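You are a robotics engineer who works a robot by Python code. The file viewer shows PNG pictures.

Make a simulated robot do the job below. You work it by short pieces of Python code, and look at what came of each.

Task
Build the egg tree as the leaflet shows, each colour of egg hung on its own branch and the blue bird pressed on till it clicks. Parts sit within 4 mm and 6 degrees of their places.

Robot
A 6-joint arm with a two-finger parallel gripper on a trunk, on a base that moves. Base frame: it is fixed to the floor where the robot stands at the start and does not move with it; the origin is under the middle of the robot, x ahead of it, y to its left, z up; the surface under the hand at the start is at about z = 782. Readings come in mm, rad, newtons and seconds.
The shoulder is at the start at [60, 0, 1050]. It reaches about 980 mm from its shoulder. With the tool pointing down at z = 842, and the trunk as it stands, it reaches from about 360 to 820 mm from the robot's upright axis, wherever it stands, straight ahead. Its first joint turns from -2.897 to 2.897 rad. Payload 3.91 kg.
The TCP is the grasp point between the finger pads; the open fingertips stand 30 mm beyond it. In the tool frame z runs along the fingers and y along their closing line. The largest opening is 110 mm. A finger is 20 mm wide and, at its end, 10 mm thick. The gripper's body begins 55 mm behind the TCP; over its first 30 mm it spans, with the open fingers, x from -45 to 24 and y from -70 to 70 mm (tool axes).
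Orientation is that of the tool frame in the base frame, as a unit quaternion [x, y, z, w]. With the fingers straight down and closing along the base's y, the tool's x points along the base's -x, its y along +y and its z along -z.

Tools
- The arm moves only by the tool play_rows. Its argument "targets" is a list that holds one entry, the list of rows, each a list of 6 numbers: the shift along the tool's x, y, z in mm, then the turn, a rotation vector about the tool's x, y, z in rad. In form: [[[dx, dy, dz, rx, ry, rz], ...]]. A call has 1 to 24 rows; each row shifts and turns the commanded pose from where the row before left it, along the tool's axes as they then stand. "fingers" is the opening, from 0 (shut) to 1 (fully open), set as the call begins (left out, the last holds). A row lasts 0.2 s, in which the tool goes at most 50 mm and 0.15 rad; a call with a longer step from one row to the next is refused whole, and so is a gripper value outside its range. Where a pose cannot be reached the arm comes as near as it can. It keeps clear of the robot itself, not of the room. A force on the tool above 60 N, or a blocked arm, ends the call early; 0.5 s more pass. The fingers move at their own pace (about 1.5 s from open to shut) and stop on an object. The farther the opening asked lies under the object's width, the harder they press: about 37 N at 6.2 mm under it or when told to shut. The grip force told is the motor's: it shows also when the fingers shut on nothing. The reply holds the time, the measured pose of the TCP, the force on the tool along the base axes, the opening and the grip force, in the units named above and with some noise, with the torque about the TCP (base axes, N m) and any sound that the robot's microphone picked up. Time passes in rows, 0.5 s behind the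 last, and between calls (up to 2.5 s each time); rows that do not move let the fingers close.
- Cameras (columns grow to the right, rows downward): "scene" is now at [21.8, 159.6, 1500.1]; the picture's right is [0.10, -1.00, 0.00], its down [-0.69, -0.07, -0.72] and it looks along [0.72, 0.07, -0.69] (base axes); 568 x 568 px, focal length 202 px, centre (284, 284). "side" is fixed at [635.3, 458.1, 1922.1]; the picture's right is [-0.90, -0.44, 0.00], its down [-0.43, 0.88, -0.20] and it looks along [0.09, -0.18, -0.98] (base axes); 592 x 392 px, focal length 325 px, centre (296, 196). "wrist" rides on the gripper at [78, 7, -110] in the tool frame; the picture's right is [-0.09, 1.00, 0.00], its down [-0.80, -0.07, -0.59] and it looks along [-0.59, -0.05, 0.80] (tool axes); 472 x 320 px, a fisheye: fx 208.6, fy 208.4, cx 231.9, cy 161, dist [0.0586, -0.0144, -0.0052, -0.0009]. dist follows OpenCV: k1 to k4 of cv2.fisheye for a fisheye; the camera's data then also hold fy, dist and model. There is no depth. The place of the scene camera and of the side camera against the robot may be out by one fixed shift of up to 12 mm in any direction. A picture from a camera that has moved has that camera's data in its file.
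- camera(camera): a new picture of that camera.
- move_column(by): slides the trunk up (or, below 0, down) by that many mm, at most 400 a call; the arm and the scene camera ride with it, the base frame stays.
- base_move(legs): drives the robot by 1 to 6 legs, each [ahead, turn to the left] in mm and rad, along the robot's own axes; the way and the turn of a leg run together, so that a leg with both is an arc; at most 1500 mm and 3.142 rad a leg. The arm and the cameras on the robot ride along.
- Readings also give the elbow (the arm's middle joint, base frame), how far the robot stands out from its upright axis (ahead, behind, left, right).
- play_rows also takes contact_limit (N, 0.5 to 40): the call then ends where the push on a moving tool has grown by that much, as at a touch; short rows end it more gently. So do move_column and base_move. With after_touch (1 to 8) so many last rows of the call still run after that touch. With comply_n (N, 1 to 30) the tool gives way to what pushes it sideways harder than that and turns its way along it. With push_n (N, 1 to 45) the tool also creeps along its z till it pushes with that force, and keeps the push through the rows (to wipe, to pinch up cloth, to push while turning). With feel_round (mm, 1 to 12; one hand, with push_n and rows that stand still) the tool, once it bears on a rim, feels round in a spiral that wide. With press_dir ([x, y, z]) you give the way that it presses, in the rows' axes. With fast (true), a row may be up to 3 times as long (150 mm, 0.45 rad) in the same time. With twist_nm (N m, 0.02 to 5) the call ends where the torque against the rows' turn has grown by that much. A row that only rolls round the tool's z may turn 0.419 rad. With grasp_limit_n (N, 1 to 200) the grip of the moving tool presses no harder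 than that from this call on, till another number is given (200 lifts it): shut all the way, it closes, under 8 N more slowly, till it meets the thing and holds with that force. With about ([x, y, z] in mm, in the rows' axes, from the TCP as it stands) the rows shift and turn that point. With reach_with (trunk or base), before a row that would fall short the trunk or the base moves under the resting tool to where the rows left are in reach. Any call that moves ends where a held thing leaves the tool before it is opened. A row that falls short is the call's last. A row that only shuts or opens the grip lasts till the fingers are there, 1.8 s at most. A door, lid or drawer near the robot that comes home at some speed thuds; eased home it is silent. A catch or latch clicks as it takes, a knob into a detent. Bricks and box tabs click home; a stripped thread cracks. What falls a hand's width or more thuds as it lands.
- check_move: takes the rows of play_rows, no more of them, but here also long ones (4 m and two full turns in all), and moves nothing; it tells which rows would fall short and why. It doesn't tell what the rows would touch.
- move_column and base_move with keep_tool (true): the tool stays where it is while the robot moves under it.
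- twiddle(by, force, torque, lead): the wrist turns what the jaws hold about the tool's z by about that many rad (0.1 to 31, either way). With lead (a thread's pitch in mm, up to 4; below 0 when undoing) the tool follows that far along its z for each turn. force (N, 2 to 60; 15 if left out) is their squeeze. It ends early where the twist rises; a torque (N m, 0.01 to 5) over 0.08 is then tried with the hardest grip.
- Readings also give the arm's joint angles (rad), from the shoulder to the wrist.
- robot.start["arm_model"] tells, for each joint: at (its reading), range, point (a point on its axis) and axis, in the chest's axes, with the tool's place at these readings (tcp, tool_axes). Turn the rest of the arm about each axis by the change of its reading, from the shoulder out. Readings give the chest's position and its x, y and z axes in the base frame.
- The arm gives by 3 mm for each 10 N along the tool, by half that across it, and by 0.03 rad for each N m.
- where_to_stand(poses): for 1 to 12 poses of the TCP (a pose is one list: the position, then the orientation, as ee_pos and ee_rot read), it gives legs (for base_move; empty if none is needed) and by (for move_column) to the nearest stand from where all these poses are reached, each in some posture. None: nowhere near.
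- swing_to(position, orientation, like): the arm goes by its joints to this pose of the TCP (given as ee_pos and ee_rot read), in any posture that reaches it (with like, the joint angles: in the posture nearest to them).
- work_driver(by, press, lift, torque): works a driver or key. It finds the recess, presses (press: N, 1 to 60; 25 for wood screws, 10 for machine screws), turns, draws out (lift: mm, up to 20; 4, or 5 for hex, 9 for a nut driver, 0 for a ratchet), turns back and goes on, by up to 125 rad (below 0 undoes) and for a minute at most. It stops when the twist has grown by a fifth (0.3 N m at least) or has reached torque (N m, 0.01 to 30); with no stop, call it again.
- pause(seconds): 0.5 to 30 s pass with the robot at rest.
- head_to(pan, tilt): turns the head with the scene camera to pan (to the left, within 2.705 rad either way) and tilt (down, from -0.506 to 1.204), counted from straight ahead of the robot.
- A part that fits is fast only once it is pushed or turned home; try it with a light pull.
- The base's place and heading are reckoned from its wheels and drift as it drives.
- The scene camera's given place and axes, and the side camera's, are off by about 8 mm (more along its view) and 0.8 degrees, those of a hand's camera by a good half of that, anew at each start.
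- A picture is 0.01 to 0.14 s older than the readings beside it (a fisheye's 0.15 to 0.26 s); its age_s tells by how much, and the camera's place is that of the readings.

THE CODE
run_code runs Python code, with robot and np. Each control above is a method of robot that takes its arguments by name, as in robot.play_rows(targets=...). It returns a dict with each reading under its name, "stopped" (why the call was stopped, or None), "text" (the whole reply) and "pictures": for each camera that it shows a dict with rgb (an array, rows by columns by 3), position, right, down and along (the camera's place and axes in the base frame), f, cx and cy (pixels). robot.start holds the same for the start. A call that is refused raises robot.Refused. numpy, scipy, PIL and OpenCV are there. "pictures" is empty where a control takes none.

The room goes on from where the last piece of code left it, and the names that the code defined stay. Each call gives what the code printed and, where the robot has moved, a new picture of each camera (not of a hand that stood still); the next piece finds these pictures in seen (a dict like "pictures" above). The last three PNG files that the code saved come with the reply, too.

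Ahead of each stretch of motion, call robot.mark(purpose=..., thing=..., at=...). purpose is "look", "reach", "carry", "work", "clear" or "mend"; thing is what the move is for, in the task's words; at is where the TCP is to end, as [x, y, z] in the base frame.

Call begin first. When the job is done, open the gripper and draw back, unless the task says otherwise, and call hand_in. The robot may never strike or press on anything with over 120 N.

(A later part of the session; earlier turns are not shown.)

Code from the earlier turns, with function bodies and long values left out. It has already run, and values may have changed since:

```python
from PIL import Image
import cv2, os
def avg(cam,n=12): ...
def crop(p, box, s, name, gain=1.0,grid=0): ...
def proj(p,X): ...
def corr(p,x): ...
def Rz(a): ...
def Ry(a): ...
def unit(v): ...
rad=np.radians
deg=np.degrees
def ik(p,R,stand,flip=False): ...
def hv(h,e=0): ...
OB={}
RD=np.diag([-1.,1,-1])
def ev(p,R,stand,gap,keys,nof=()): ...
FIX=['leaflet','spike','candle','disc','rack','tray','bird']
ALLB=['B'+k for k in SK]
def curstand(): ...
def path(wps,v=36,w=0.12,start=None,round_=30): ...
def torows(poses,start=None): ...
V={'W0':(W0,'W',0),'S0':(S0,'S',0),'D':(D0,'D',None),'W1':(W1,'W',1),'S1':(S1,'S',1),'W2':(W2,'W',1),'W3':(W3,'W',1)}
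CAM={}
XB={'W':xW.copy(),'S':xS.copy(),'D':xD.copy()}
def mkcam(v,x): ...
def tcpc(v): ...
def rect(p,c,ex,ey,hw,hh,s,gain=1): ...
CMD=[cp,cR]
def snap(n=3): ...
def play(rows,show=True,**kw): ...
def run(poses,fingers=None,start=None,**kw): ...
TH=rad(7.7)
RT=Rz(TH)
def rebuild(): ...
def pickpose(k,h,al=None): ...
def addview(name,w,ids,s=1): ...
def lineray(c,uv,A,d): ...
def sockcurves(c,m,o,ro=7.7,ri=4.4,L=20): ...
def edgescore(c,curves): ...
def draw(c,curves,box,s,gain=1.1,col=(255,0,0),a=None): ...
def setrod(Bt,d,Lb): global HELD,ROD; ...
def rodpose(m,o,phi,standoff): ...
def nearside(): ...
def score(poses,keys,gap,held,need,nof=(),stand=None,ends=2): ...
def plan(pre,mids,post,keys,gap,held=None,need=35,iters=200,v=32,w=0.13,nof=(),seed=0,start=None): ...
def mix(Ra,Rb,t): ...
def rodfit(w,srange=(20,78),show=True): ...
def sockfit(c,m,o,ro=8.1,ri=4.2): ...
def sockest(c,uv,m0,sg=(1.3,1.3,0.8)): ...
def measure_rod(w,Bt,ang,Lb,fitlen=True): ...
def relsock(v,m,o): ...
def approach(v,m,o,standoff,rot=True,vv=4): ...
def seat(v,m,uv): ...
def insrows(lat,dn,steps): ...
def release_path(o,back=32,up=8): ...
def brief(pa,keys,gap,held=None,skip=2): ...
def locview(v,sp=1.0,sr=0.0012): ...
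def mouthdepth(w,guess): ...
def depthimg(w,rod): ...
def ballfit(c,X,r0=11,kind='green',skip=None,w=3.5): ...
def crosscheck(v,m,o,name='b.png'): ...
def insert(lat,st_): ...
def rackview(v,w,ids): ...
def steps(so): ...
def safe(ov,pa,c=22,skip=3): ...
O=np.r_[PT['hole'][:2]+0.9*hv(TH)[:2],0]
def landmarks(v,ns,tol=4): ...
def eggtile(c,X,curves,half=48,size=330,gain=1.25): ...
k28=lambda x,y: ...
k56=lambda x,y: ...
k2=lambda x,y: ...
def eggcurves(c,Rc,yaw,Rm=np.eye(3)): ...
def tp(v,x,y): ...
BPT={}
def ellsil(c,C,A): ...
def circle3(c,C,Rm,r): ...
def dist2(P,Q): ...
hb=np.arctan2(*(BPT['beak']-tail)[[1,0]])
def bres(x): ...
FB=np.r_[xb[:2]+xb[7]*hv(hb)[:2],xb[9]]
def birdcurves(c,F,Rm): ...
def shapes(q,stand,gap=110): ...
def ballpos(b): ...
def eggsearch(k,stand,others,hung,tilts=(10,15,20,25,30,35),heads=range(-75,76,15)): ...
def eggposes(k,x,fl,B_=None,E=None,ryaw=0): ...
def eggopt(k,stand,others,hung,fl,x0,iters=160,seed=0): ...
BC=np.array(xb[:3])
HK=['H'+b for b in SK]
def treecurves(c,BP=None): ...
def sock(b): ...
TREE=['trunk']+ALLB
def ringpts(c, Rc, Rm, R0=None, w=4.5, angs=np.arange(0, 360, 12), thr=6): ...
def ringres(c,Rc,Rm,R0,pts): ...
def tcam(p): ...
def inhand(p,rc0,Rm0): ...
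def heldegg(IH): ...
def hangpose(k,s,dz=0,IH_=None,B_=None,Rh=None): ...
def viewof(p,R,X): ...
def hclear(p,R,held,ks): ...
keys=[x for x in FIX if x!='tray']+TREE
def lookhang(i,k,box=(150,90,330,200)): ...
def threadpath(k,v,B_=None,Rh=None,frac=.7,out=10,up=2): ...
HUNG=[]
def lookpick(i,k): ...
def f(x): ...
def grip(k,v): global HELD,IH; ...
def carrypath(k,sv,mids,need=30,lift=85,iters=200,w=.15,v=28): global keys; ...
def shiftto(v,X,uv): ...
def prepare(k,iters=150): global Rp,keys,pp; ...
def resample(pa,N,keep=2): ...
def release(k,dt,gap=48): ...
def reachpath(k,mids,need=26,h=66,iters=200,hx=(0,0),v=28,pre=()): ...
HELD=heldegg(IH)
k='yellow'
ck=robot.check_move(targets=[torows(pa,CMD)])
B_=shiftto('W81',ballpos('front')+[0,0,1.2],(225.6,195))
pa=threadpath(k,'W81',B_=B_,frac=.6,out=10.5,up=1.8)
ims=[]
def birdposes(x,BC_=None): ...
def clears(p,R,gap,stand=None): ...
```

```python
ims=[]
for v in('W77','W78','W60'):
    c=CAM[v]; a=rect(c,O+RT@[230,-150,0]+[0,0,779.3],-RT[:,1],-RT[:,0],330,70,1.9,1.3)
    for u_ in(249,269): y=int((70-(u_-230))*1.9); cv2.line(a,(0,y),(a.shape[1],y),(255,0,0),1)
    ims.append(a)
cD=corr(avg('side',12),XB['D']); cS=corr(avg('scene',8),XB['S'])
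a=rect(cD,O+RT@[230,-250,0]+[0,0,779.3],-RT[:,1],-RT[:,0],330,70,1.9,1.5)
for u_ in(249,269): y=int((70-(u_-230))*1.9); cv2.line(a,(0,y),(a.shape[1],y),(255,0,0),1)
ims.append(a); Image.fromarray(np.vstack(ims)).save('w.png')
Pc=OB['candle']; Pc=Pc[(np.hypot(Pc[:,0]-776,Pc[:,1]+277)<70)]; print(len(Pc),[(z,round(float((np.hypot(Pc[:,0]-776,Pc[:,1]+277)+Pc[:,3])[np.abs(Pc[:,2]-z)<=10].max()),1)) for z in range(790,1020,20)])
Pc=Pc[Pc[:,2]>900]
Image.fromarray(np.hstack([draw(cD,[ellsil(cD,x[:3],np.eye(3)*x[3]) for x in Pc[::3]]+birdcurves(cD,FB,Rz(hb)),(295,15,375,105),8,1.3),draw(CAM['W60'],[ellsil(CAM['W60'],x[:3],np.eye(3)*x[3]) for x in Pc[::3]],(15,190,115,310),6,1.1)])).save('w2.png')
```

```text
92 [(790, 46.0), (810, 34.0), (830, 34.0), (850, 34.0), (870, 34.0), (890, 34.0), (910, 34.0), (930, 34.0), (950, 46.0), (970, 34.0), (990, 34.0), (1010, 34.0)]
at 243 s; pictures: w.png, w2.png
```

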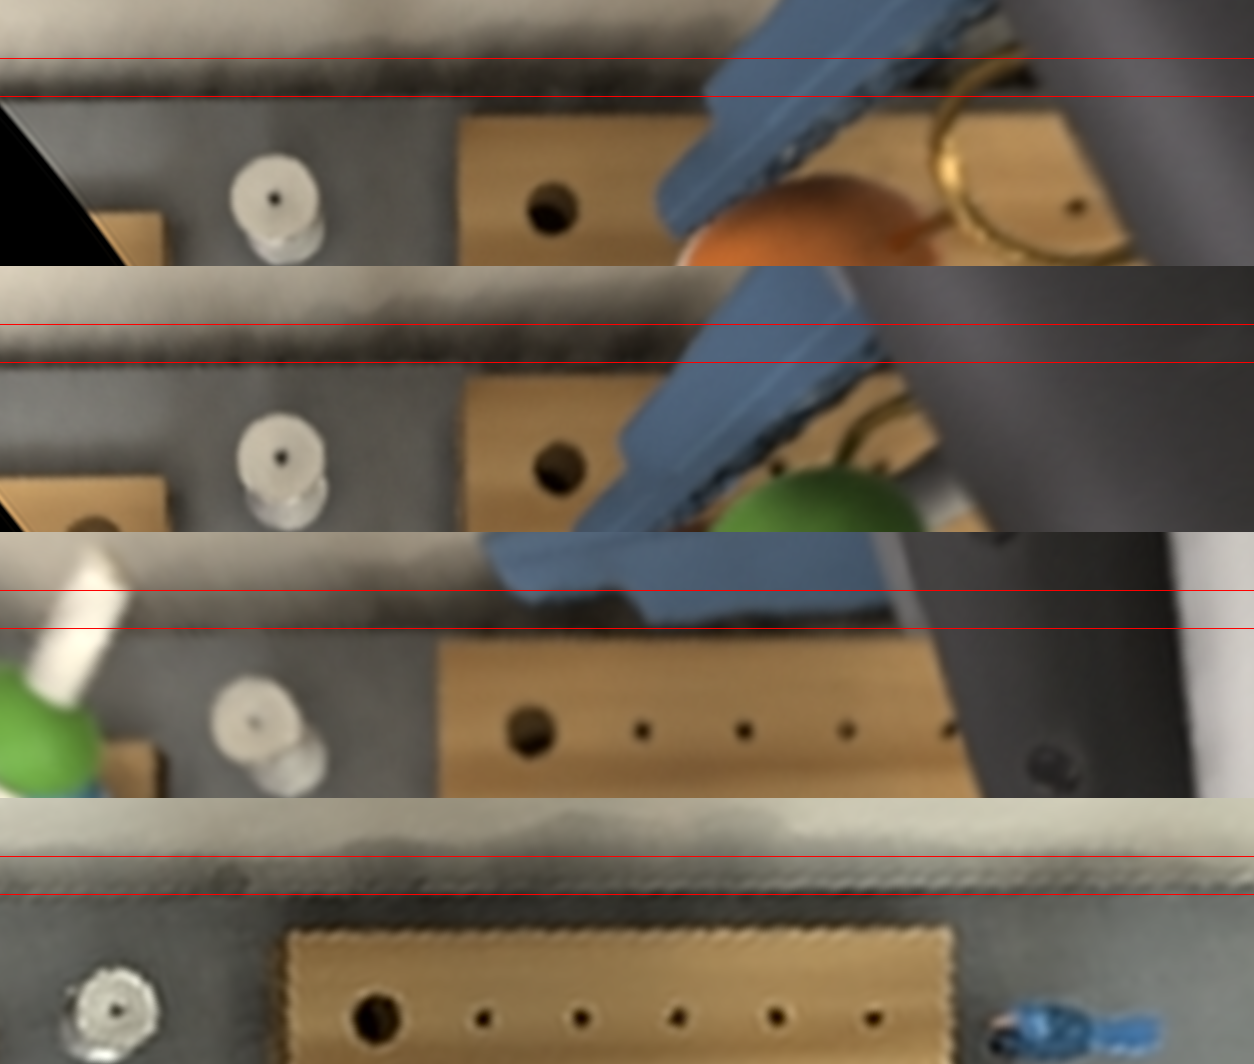

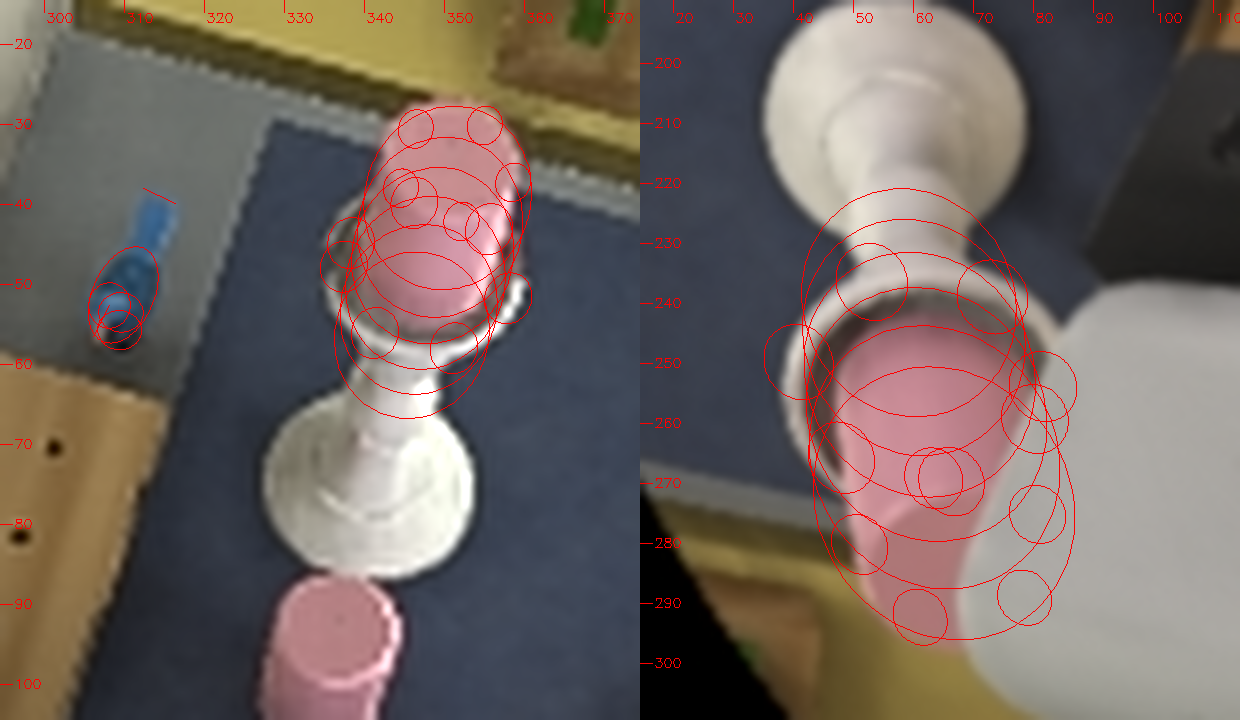

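```python
XBIRD=[12.5,30,4,1.5,21]
(pp,Rp),(ph,Rh)=birdposes(XBIRD); print(pp,clears(pp,Rp,41),ph,ev(ph,Rh,curstand(),41,ALLB+HK),ik(ph,Rh,curstand()))
up_=unit(RT@[-.06,.55,.83])
for s_ in(25,50,100,150): print(s_,clears(pp+s_*up_,Rp,41),viewof(pp+s_*up_,Rp,[BC,FB,BPT['head'],BPT['tl1']]).round(0).tolist())
keys=[x for x in FIX if x!='bird']+TREE+HK
pa=plan([(CMD[0]+[0,-8,18],CMD[1])],[((640,-60,1080),mix(CMD[1],Rp,.4)),((820,-170,1010),mix(CMD[1],Rp,.95))],[(pp+135*up_-RT[:,0]*14,Rp),(pp+52*up_,Rp)],keys,48,need=36,v=32,w=.14)
pa=resample(pa,22,1); ov=brief(pa,keys,44,skip=0)
for x in ov: print(*x)
rw=np.array(torows(pa,CMD)); print(np.linalg.norm(rw[:,:3],axis=1).max(),np.linalg.norm(rw[:,3:],axis=1).max())
```

```text
[ 920.66  -296.932  823.044] ({'candle': (19.8, 'body'), 'rack': (35.7, 'cam'), 'wall': (18.3, 'rail'), 'table': (7.2, 'fr')}, array([ 0.29,  1.37,  0.98, -0.84,  0.55,  1.9 ])) [ 687.024  128.37  1166.885] (65.3, 'Bur/fl', 0.96) [-0.485  0.331  1.937 -0.708  0.958  2.354]
25 ({'candle': (8.8, 'body'), 'rack': (34.9, 'fr2'), 'wall': (19.8, 'rail'), 'table': (28.0, 'fr')}, array([ 0.28,  1.3 ,  1.05, -0.86,  0.55,  1.94])) [[230.0, 127.0], [223.0, 103.0], [235.0, 130.0], [228.0, 169.0]]
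50 ({'candle': (4.1, 'rail'), 'rack': (33.6, 'fr'), 'wall': (21.3, 'rail'), 'table': (48.8, 'fr')}, array([ 0.26,  1.24,  1.12, -0.87,  0.55,  1.97])) [[228.0, 116.0], [221.0, 96.0], [232.0, 118.0], [226.0, 156.0]]
100 ({'candle': (11.5, 'rail'), 'rack': (52.6, 'fr'), 'wall': (24.3, 'rail'), 'table': (90.4, 'fr')}, array([ 0.22,  1.14,  1.23, -0.87,  0.57,  2.  ])) [[224.0, 102.0], [219.0, 86.0], [227.0, 101.0], [223.0, 136.0]]
150 ({'candle': (25.7, 'rail'), 'rack': (93.3, 'fr'), 'wall': (27.3, 'rail'), 'table': (132.0, 'fr')}, array([ 0.18,  1.03,  1.32, -0.85,  0.6 ,  2.01])) [[221.0, 92.0], [217.0, 79.0], [224.0, 90.0], [221.0, 122.0]]
plan score 448.8 199
n 22 max dq 0.27 min lim 0.27 clear [(2.6, 'candle/rail'), (3.8, 'candle/rail'), (10.4, 'candle/rail')] held None
0 [ 575.   88. 1070.] [-0.19  0.26  2.29  0.13  0.6  -0.28] 0.03 0.27 (30.3, 'Bfront/fl') None
1 [ 594.   59. 1077.] [-0.14  0.26  2.25  0.05  0.62 -0.21] 0.08 0.31 (40.1, 'Bfront/fl') None
2 [ 615.   29. 1081.] [-0.08  0.28  2.21 -0.03  0.63 -0.13] 0.08 0.36 (40.4, 'trunk/rail') None
3 [ 637.   -2. 1083.] [-0.03  0.31  2.16 -0.11  0.64 -0.04] 0.08 0.41 (38.8, 'trunk/rail') None
4 [ 659.  -33. 1086.] [ 0.02  0.34  2.1  -0.19  0.65  0.04] 0.08 0.47 (57.6, 'Hur/rail') None
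5 [ 681.  -64. 1088.] [ 0.07  0.38  2.03 -0.27  0.67  0.12] 0.08 0.53 (55.5, 'Bur/rail') None
6 [ 702.  -93. 1090.] [ 0.1   0.42  1.96 -0.33  0.69  0.21] 0.09 0.6 (69.2, 'Bur/rail') None
7 [ 722. -113. 1086.] [ 0.13  0.47  1.91 -0.37  0.68  0.32] 0.11 0.66 (85.3, 'Bur/rail') None
8 [ 741. -122. 1075.] [ 0.14  0.51  1.87 -0.4   0.63  0.48] 0.15 0.69 (86.0, 'Bur/rail') None
9 [ 759. -126. 1061.] [ 0.14  0.55  1.84 -0.42  0.58  0.66] 0.18 0.72 (82.7, 'Bur/rail') None
10 [ 777. -129. 1047.] [ 0.14  0.6   1.82 -0.46  0.53  0.85] 0.2 0.75 (77.9, 'candle/fr') None
11 [ 795. -133. 1034.] [ 0.14  0.65  1.78 -0.53  0.48  1.07] 0.22 0.78 (73.6, 'candle/fr') None
12 [ 813. -137. 1020.] [ 0.14  0.69  1.75 -0.61  0.45  1.31] 0.24 0.82 (54.4, 'Bur/cam') None
13 [ 831. -140. 1006.] [ 0.14  0.74  1.71 -0.71  0.42  1.57] 0.26 0.86 (48.6, 'Bur/cam') None
14 [ 848. -144.  992.] [ 0.13  0.8   1.66 -0.82  0.41  1.84] 0.27 0.91 (63.7, 'Bur/cam') None
15 [ 866. -148.  978.] [ 0.12  0.85  1.6  -0.92  0.42  2.1 ] 0.26 0.9 (56.1, 'wall/rail') None
16 [ 881. -157.  965.] [ 0.12  0.91  1.54 -0.97  0.44  2.27] 0.17 0.73 (40.4, 'wall/rail') None
17 [ 888. -180.  952.] [ 0.15  0.96  1.47 -0.96  0.49  2.25] 0.07 0.75 (33.7, 'wall/rail') None
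18 [ 891. -211.  936.] [ 0.18  1.02  1.39 -0.92  0.53  2.13] 0.11 0.87 (21.7, 'candle/rail') None
19 [ 897. -237.  913.] [ 0.22  1.1   1.3  -0.9   0.55  2.05] 0.09 0.95 (10.4, 'candle/rail') None
20 [ 907. -258.  884.] [ 0.24  1.18  1.19 -0.88  0.55  2.  ] 0.1 0.87 (2.6, 'candle/rail') None
21 [ 914. -269.  866.] [ 0.26  1.24  1.13 -0.87  0.55  1.97] 0.07 0.82 (3.8, 'candle/rail') None
37.949483936781725 0.16602899222342085
at 243 s; pictures: none, as the robot has not moved
```

```python
AX=np.array([776,-277,900.]); cand=[]
for v in V:
    if V[v][1]!='W': continue
    c=CAM.get(v) or mkcam(v,XB); g=proj(c,AX+[0,0,45]); d_=AX+[0,0,45]-c['position']
    if d_@c['along']>0 and 25<g[0]<447 and 15<g[1]<185 and np.hypot(g[0]-232,g[1]-161)<225: cand.append((round(float(deg(np.arcsin(-unit(d_)[2]))),0),round(float(np.linalg.norm(d_))),v))
cand.sort(); print(cand); ims=[]
for e_,d_,v in cand[:4]:
    c=CAM.get(v) or mkcam(v,XB); h_=unit((AX-c['position'])*[1,1,0]); a=rect(c,AX,np.cross(h_,[0,0,1]),[0,0,-1],60,135,2.8,1.15)
    for z in range(800,1030,20): y=int((135-(z-900))*2.8); cv2.line(a,(0,y),(14,y),(255,0,0),1); cv2.putText(a,str(z),(15,y+4),0,.35,(255,0,0),1)
    for x in(-46,-34,0,34,46): cv2.line(a,(int((60+x)*2.8),0),(int((60+x)*2.8),a.shape[0]),(0,255,255),1)
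    ims.append(a)
Image.fromarray(np.hstack(ims)).save('w.png')
Pc=OB['candle']; print(Pc[(np.hypot(Pc[:,0]-776,Pc[:,1]+277)<70)&(np.hypot(Pc[:,0]-776,Pc[:,1]+277)>5)][::8].round(0))
```

```text
[(26.0, 617, 'W30'), (26.0, 633, 'W28'), (28.0, 632, 'W32'), (35.0, 380, 'W2')]
[[ 812. -277.  790.   10.]
 [ 785. -242.  790.   10.]
 [ 744. -260.  790.   10.]
 [ 752. -303.  790.   10.]
 [ 796. -307.  790.   10.]
 [ 800. -277. 1012.    7.]
 [ 753. -282. 1012.    7.]]
at 243 s; pictures: w.png
```

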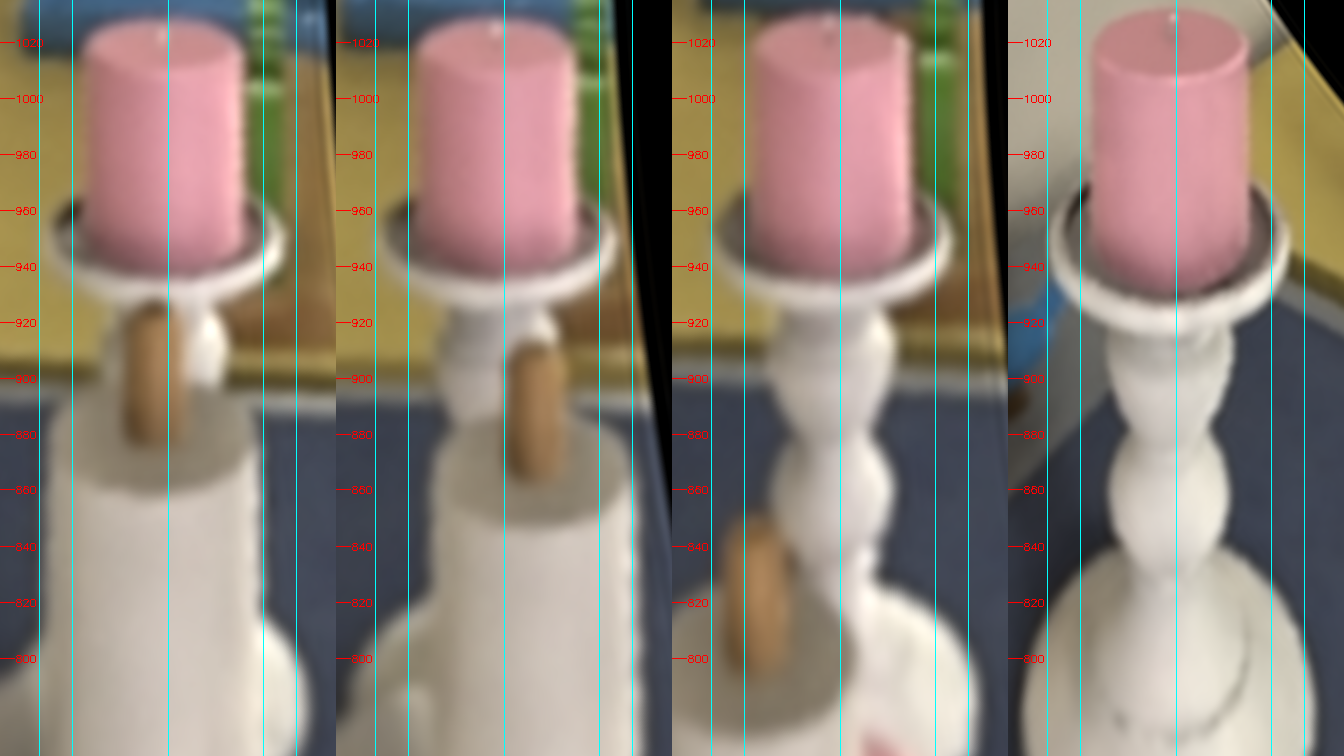

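```python
Pc=OB['candle']; far=Pc[np.hypot(Pc[:,0]-776,Pc[:,1]+277)>=70]; cx_,cy_=777.5,-277.
ringS=lambda R_,z,r_,N=28:np.array([[cx_+R_*np.cos(t),cy_+R_*np.sin(t),z,r_] for t in np.linspace(0,2*np.pi,N,endpoint=False)])
OB['candle']=np.vstack([far,ringS(36,948,6.5,36),ringS(26,941,6),ringS(44,786,9),ringS(24,1015,5),[[cx_,cy_,z,24] for z in range(830,940,8)],[[cx_,cy_,800,32]],[[cx_,cy_,z,29] for z in range(950,996,6)]])
res=[]
for lean in(9,11,13):
  for pitch in(28,32,36):
    for yaw in(2,5):
      (p1,R1),_=birdposes([lean,pitch,yaw,1.5,21]); row=[]
      for dv,dz in((0,0),(10,22),(25,42),(60,48),(100,55)):
          c_=clears(p1+RT@[0,dv,dz],R1,41)[0]; row.append(c_)
      print(lean,pitch,yaw,'candle',[c_['candle'][0] for c_ in row],'wall',row[0]['wall'][0],'rack',[c_['rack'][0] for c_ in row],'table',row[0]['table'][0])
Pr=OB['rack']; print(((Pr[:,:3]-BC)@RT).min(0),((Pr[:,:3]-BC)@RT).max(0),Pr[:,3].max())
```

```text
9 28 2 candle [29.0, 17.8, 15.8, 19.9, 38.6] wall 12.8 rack [37.6, 39.1, 35.8, 18.5, 25.1] table 9.0
9 28 5 candle [28.4, 16.0, 15.5, 18.2, 36.1] wall 15.6 rack [39.4, 40.8, 37.1, 18.8, 25.2] table 9.0
9 32 2 candle [31.4, 20.3, 15.9, 23.0, 42.8] wall 11.9 rack [31.5, 37.8, 36.3, 18.5, 24.9] table 8.8
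9 32 5 candle [30.1, 17.5, 15.0, 20.6, 39.9] wall 14.9 rack [31.7, 39.5, 37.5, 18.8, 25.1] table 8.8
9 36 2 candle [35.3, 24.5, 17.0, 26.8, 47.5] wall 11.0 rack [20.9, 36.3, 36.5, 18.5, 24.9] table 8.7
9 36 5 candle [33.1, 20.5, 15.0, 24.0, 44.1] wall 14.2 rack [21.3, 37.9, 37.7, 18.9, 25.0] table 8.7
11 28 2 candle [28.9, 14.6, 12.4, 16.9, 37.4] wall 15.1 rack [37.1, 38.5, 35.4, 17.6, 24.2] table 8.0
11 28 5 candle [28.4, 13.0, 12.6, 15.0, 34.5] wall 17.9 rack [38.9, 40.2, 36.6, 17.9, 24.2] table 8.0
11 32 2 candle [31.5, 17.6, 12.5, 20.9, 41.9] wall 14.1 rack [30.9, 37.2, 35.8, 17.6, 24.0] table 7.8
11 32 5 candle [30.3, 15.0, 11.6, 18.0, 38.8] wall 17.1 rack [31.0, 38.9, 37.0, 17.9, 24.1] table 7.8
11 36 2 candle [34.0, 22.2, 14.0, 24.9, 46.7] wall 13.1 rack [20.3, 35.6, 35.9, 17.6, 23.9] table 7.7
11 36 5 candle [31.5, 18.6, 11.9, 21.8, 43.1] wall 16.3 rack [20.6, 37.3, 37.1, 18.0, 24.1] table 7.7
13 28 2 candle [28.5, 12.4, 9.6, 14.4, 36.5] wall 17.6 rack [36.6, 37.9, 34.9, 16.7, 23.3] table 7.1
13 28 5 candle [25.7, 11.1, 10.0, 11.8, 33.2] wall 20.4 rack [38.4, 39.7, 36.2, 17.0, 23.3] table 7.1
13 32 2 candle [29.2, 15.9, 9.9, 18.5, 41.3] wall 16.4 rack [30.2, 36.5, 35.3, 16.7, 23.1] table 6.9
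13 32 5 candle [26.8, 13.6, 9.0, 15.6, 37.9] wall 19.4 rack [30.2, 38.3, 36.5, 17.0, 23.2] table 6.9
13 36 2 candle [30.7, 20.9, 11.7, 23.3, 46.0] wall 15.3 rack [19.6, 34.8, 35.3, 16.8, 23.1] table 6.7
13 36 5 candle [27.8, 17.8, 9.6, 19.7, 42.6] wall 18.4 rack [19.8, 36.6, 36.5, 17.2, 23.2] table 6.7
[-32.723  70.097   3.444] [ 34.467 375.75    3.444] 10.0
at 243 s; pictures: none, as the robot has not moved
```

```python
XBIRD=[10.3,34,2.5,1.5,21]
(pp,Rp),(ph,Rh)=birdposes(XBIRD); print(pp,ph,ev(ph,Rh,curstand(),41,ALLB+HK),ik(ph,Rh,curstand()))
for dv,dz in((0,0),(10,18),(30,35),(55,44),(110,60),(150,90)): p_=pp+RT@[0,dv,dz]; print(dv,dz,*clears(p_,Rp,41),viewof(p_,Rp,[BC,FB,BPT['head'],BPT['tl1']]).round(0).tolist())
pa=plan([(CMD[0]+[0,-8,18],CMD[1])],[((680,-70,1085),mix(CMD[1],Rp,.42)),((815,-125,1010),mix(CMD[1],Rp,.9))],[(pp+RT@[-18,135,85],Rp)],keys,48,need=32,v=32,w=.135,iters=60)
pa=pa[:-1]+[(pp+RT@[du,dv,dz],Rp) for du,dv,dz in((-14,124,74),(-5,96,56),(-1,70,47),(0,55,44))]
pa=resample(pa,22,1); ov=brief(pa,keys,44,skip=0)
for x in ov: print(*x)
rw=np.array(torows(pa,CMD)); print(np.linalg.norm(rw[:,:3],axis=1).round(0),np.linalg.norm(rw[:,3:],axis=1).max())
print(robot.check_move(targets=[torows(pa+[(pp,Rp)],CMD)])['text'])
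```

```text
[ 921.615 -295.439  822.51 ] [ 687.833  129.947 1166.352] (65.0, 'Bur/fl', 1.06) [-0.506  0.373  1.893 -0.725  1.056  2.381]
0 0 {'candle': (32.9, 'body'), 'rack': (25.8, 'cam'), 'wall': (13.4, 'rail'), 'table': (8.1, 'fr')} [ 0.27  1.4   0.92 -0.91  0.65  1.97] [[233.0, 140.0], [226.0, 110.0], [239.0, 150.0], [231.0, 181.0]]
10 18 {'candle': (21.7, 'body'), 'rack': (34.7, 'fr2'), 'wall': (13.4, 'rail'), 'table': (26.1, 'fr')} [ 0.25  1.35  0.98 -0.91  0.65  1.99] [[230.0, 126.0], [223.0, 100.0], [234.0, 132.0], [228.0, 166.0]]
30 35 {'candle': (16.1, 'rail'), 'rack': (28.1, 'fr'), 'wall': (13.4, 'rail'), 'table': (43.1, 'fr')} [ 0.23  1.29  1.05 -0.93  0.65  2.04] [[228.0, 120.0], [223.0, 98.0], [232.0, 125.0], [227.0, 157.0]]
55 44 {'candle': (21.6, 'rail'), 'rack': (15.9, 'fr'), 'wall': (13.4, 'rail'), 'table': (52.1, 'fr')} [ 0.19  1.25  1.12 -0.95  0.66  2.09] [[230.0, 125.0], [225.0, 105.0], [233.0, 129.0], [228.0, 157.0]]
110 60 {'candle': (50.1, 'rail'), 'rack': (29.5, 'fr'), 'wall': (13.4, 'rail'), 'table': (68.1, 'fr')} [ 0.11  1.19  1.22 -0.96  0.68  2.19] [[232.0, 135.0], [228.0, 118.0], [235.0, 139.0], [231.0, 160.0]]
150 90 {'candle': (85.3, 'rail'), 'rack': (59.2, 'fr'), 'wall': (13.4, 'rail'), 'table': (98.1, 'fr')} [ 0.05  1.11  1.29 -0.94  0.72  2.22] [[231.0, 129.0], [227.0, 115.0], [233.0, 132.0], [230.0, 152.0]]
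plan score 69.3 59
n 21 max dq 0.2 min lim 0.27 clear [(7.4, 'wall/rail'), (8.4, 'wall/rail'), (12.4, 'wall/rail')] held None
0 [ 575.   88. 1069.] [-0.19  0.26  2.29  0.14  0.59 -0.28] 0.03 0.27 (29.7, 'Bfront/fl') None
1 [ 589.   65. 1070.] [-0.14  0.26  2.28  0.1   0.57 -0.21] 0.07 0.28 (30.9, 'Bfront/fl') None
2 [ 606.   41. 1067.] [-0.09  0.28  2.27  0.05  0.53 -0.13] 0.08 0.29 (44.8, 'trunk/rail') None
3 [ 623.   16. 1063.] [-0.04  0.3   2.25 -0.01  0.48 -0.03] 0.1 0.31 (35.4, 'trunk/rail') None
4 [ 640.  -10. 1058.] [ 0.01  0.33  2.23 -0.08  0.44  0.09] 0.12 0.34 (49.1, 'trunk/rail') None
5 [ 657.  -35. 1054.] [ 0.05  0.36  2.2  -0.16  0.41  0.23] 0.14 0.37 (46.7, 'Bright/fl') None
6 [ 675.  -59. 1049.] [ 0.09  0.4   2.16 -0.25  0.38  0.38] 0.16 0.4 (43.5, 'Bright/fl') None
7 [ 694.  -79. 1042.] [ 0.11  0.44  2.12 -0.35  0.35  0.56] 0.17 0.45 (50.2, 'Bright/fl') None
8 [ 716.  -95. 1033.] [ 0.13  0.5   2.06 -0.44  0.33  0.75] 0.19 0.5 (64.5, 'Bright/fl2') None
9 [ 739. -109. 1023.] [ 0.14  0.55  2.   -0.53  0.32  0.94] 0.2 0.56 (72.1, 'Bur/body') None
10 [ 762. -122. 1013.] [ 0.15  0.61  1.93 -0.61  0.32  1.14] 0.2 0.63 (76.4, 'Bur/body') None
11 [ 785. -135. 1002.] [ 0.16  0.67  1.86 -0.69  0.33  1.33] 0.19 0.7 (64.2, 'Bright/cam') None
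12 [ 808. -149.  992.] [ 0.17  0.73  1.78 -0.75  0.35  1.5 ] 0.17 0.78 (55.5, 'candle/fr') None
13 [ 829. -159.  979.] [ 0.16  0.8   1.7  -0.83  0.39  1.69] 0.19 0.87 (45.1, 'candle/rail') None
14 [ 848. -165.  962.] [ 0.15  0.87  1.62 -0.91  0.45  1.89] 0.2 0.95 (42.4, 'candle/rail') None
15 [ 863. -165.  941.] [ 0.12  0.95  1.53 -0.98  0.53  2.07] 0.18 0.93 (53.3, 'candle/rail') None
16 [ 878. -164.  919.] [ 0.09  1.04  1.42 -1.    0.63  2.21] 0.14 0.79 (35.4, 'wall/rail') None
17 [ 891. -174.  897.] [ 0.1   1.12  1.32 -1.    0.67  2.24] 0.1 0.76 (21.4, 'wall/rail') None
18 [ 904. -201.  879.] [ 0.14  1.19  1.22 -0.98  0.67  2.18] 0.1 0.82 (12.4, 'wall/rail') None
19 [ 911. -226.  870.] [ 0.17  1.23  1.15 -0.96  0.66  2.12] 0.07 0.83 (8.4, 'wall/rail') None
20 [ 914. -241.  867.] [ 0.19  1.25  1.12 -0.95  0.66  2.09] 0.04 0.81 (7.4, 'wall/rail') None
[14. 27. 29. 31. 31. 31. 30. 29. 28. 29. 29. 29. 29. 27. 26. 26. 27. 27.
 34. 28. 15.] 0.1297011006579125
every row is in reach
at 243 s; pictures: scene, wrist, side
```

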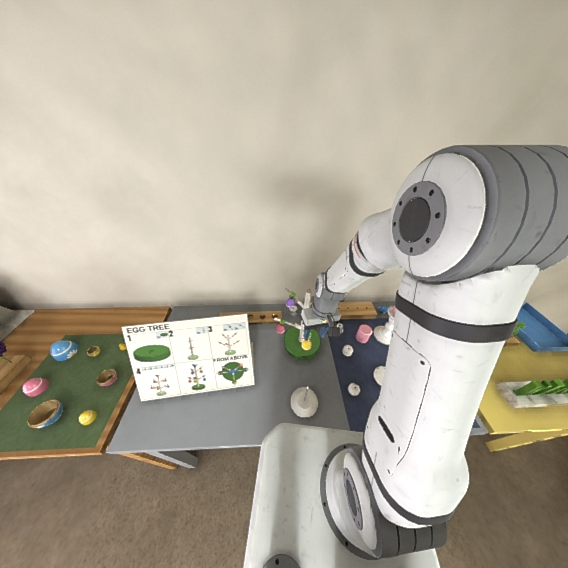

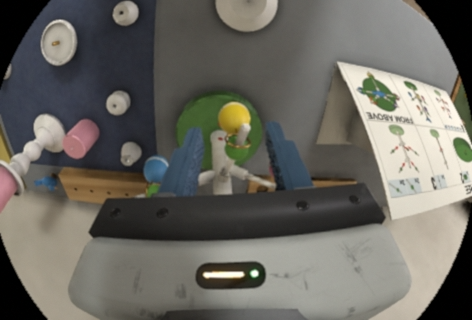

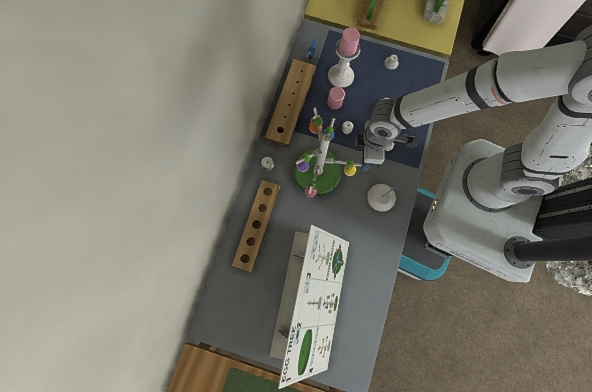

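```python
pa=pa[:17]+[(pp+RT@[du,dv,dz],Rp) for du,dv,dz in((-16,127,77),(-10,109,62),(-6,89,53),(-4,73,48),(-3,65,46))]
ov=brief(pa,keys,44,skip=0); print([x[5] for x in ov[-6:]])
robot.mark(purpose='reach',thing='blue bird',at=[float(x) for x in pp.round(0)])
r=run(pa+[pa[-1]]*2,start=CMD,fingers=42/110)
V['W83']=(snap(8),'W',1); c=CAM['W83']=mkcam('W83',XB); print(CMD[0]-tcpc('W83')[0])
bx=(185,85,285,185)
Image.fromarray(np.hstack([draw(c,[],bx,7,1.5),draw(c,birdcurves(c,FB,Rz(hb)),bx,7,1.5)])).save('w.png')
crop(avg('side',4),(255,5,385,115),8,'d.png',1.3)
```

```text
n 22 max dq 0.2 min lim 0.27 clear [(10.4, 'wall/rail'), (11.4, 'wall/rail'), (13.4, 'wall/rail')] held None
[(35.4, 'wall/rail'), (23.4, 'wall/rail'), (17.4, 'wall/rail'), (13.4, 'wall/rail'), (11.4, 'wall/rail'), (10.4, 'wall/rail')]
t 248.0 pos [909.6, -232.8, 868.5] F [-0.9, 0.4, 0.2] T [-0.03, 0.03, 0.01] gap 41.0 0.0 q [0.183, 1.232, 0.0, 1.157, -0.963, 0.653, 2.121] chest [150.0, -0.0, 1183.0] stopped None {'mean force': [0.59, -0.15, -0.09]}
[-0.027  1.292  0.062]
at 248 s; pictures: scene, wrist, side, w.png, d.png
```

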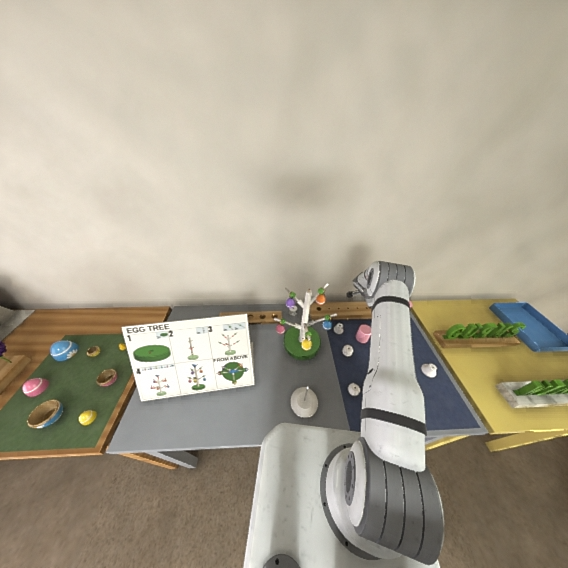

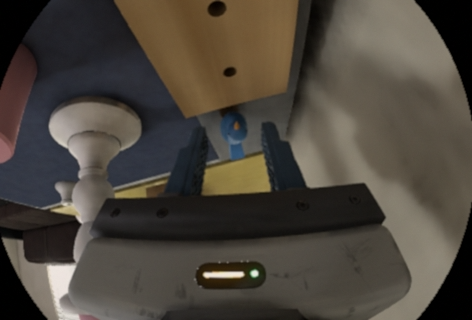

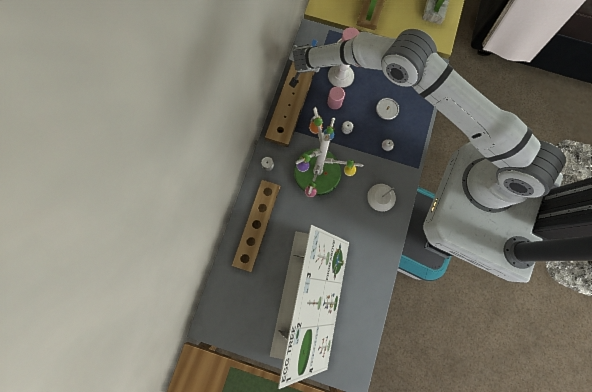

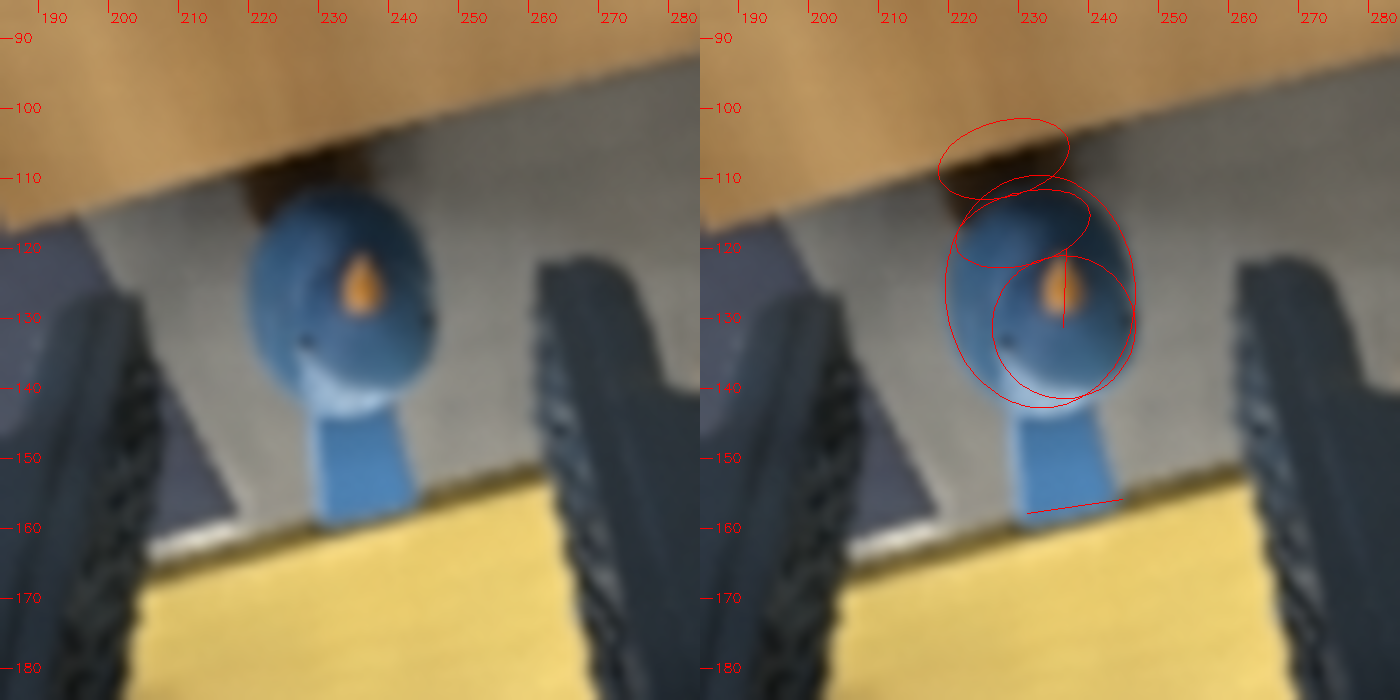

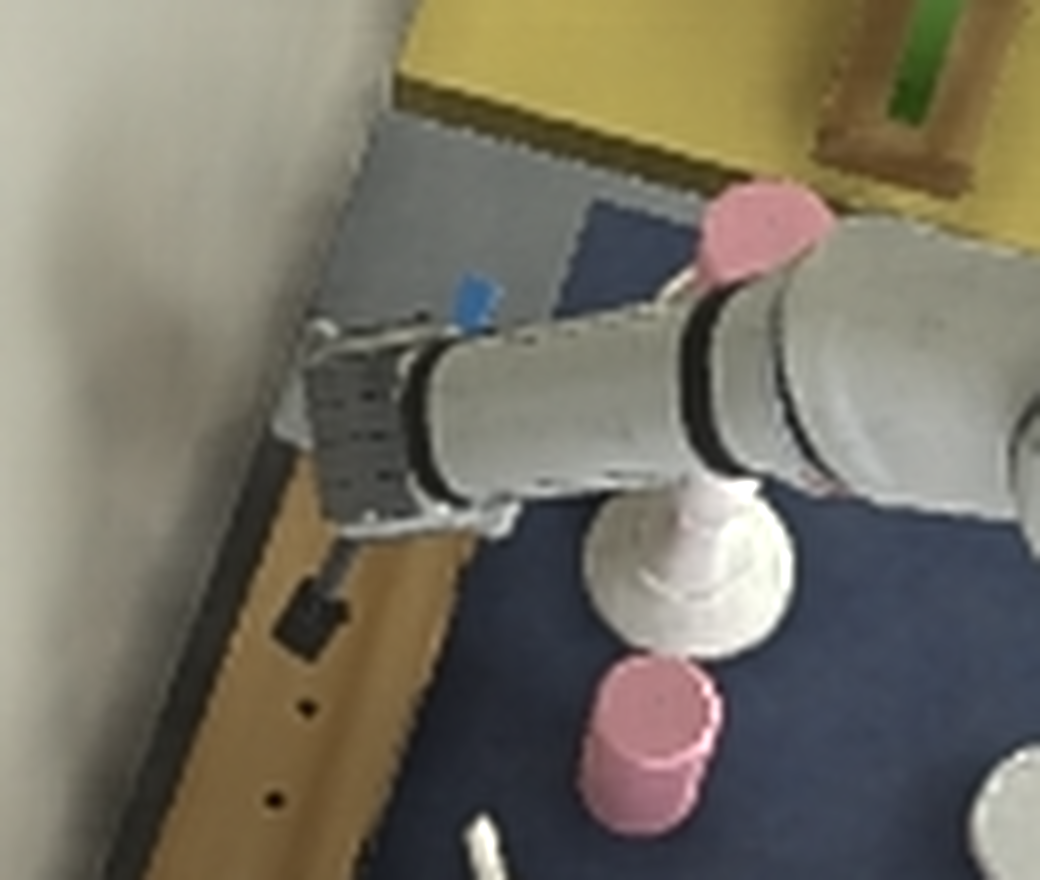

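```python
pg=pp+RT@[.3,-.3,.8]
pa=path([(pg+RT@[0,32,35],Rp),(pg+RT@[0,11,17],Rp),(pg,Rp)],v=5,start=CMD,round_=10)
r=run(pa+[pa[-1]]*2,start=CMD,contact_limit=3)
V['W84']=(snap(8),'W',1); c=CAM['W84']=mkcam('W84',XB); print(CMD[0]-tcpc('W84')[0])
bx=(185,90,285,195)
Image.fromarray(np.hstack([draw(c,[],bx,7,1.6),draw(c,birdcurves(c,FB,Rz(hb)),bx,7,1.6)])).save('w.png')
```

```text
t 252.1 pos [921.1, -294.3, 823.0] F [-0.7, -0.2, -0.4] T [0.0, -0.01, 0.0] gap 41.0 0.1 q [0.267, 1.393, 0.0, 0.932, -0.908, 0.642, 1.976] chest [149.9, -0.0, 1183.1] stopped None {'mean force': [0.15, -0.01, 0.65]}
[ 0.666 -0.975  0.035]
at 252 s; pictures: scene, wrist, side, w.png
```

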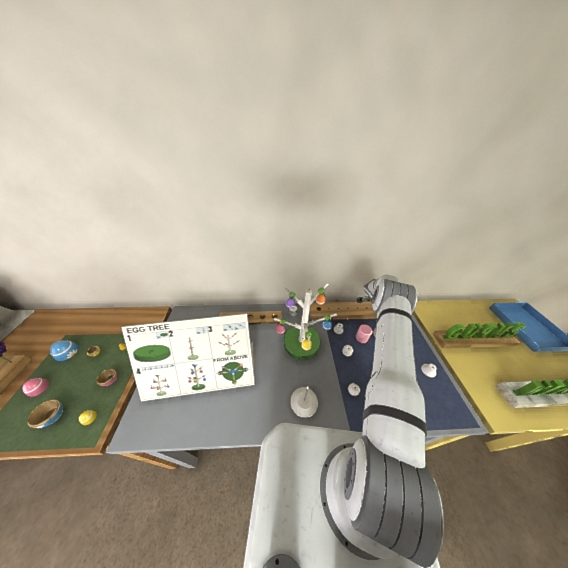

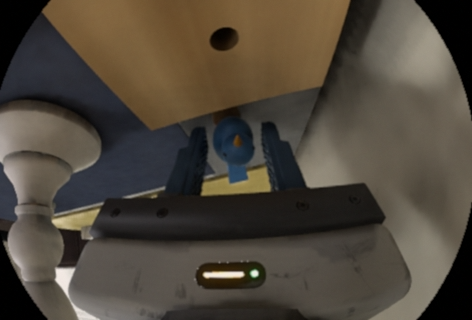

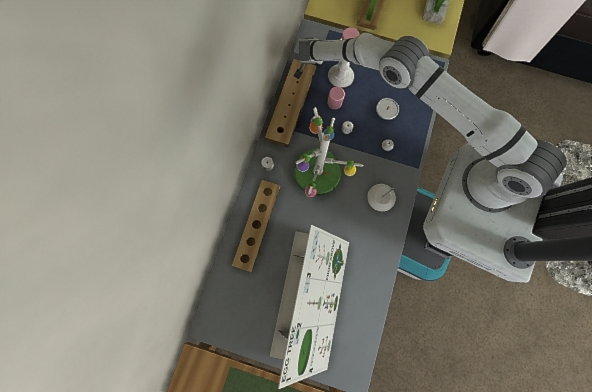

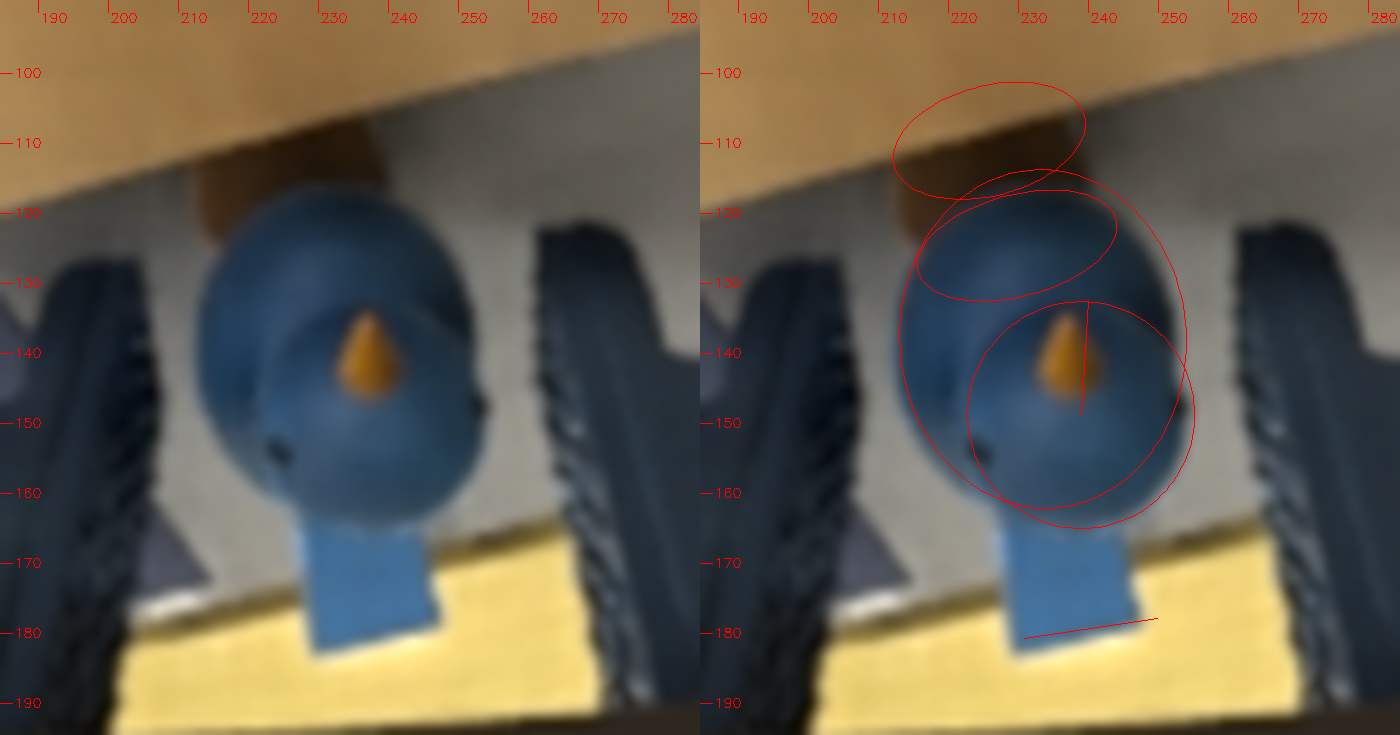

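```python
r=play([[0,0,0,0,0,0]]*2,fingers=0,grasp_limit_n=32)
V['W85']=(snap(8),'W',1); c=CAM['W85']=mkcam('W85',XB); print(CMD[0]-tcpc('W85')[0])
Image.fromarray(np.hstack([draw(CAM['W84'],[],bx,7,1.6),draw(c,birdcurves(CAM['W84'],FB,Rz(hb)),bx,7,1.6)])).save('w.png')
pa_,Ra_=tcpc('W84'); T_=lambda X:Ra_.T@(np.array(X)-pa_); ax=hv(hb)
HELD=np.array([np.r_[T_(X),r_] for X,r_ in[(BC,15),(BC+12*ax,13),(BC-12*ax,13),(BPT['head'],10),(BPT['beak'],3),(BPT['tl1'],3),(BPT['tl2'],3),(FB+[0,0,11],11)]+[(FB+8*hv(t)+[0,0,3],3.5) for t in np.linspace(0,2*np.pi,10,endpoint=False)]])
p0,R0=CMD[0].copy(),CMD[1].copy()
for dz in(20,26,32): print(dz,viewof(ph+[0,0,dz],Rh,[[O[0],O[1],1122.5],[O[0],O[1],1134.5],[O[0],O[1],1122.5+dz]]).round(1).tolist())
```

```text
t 253.3 pos [920.7, -294.5, 822.7] F [-0.2, 0.2, 0.8] T [-0.01, 0.0, -0.03] gap 27.9 28.9 q [0.267, 1.393, 0.0, 0.932, -0.908, 0.642, 1.976] chest [150.0, -0.1, 1183.0] stopped None {'mean force': [0.26, -0.13, 0.36]}
[ 0.881 -0.813  0.275]
20 [[220.6, 90.8], [223.6, 102.1], [225.7, 110.2]]
26 [[219.2, 85.5], [222.1, 96.3], [225.7, 110.2]]
32 [[217.8, 80.4], [220.6, 90.8], [225.7, 110.2]]
at 253 s; pictures: scene, wrist, side, w.png
```

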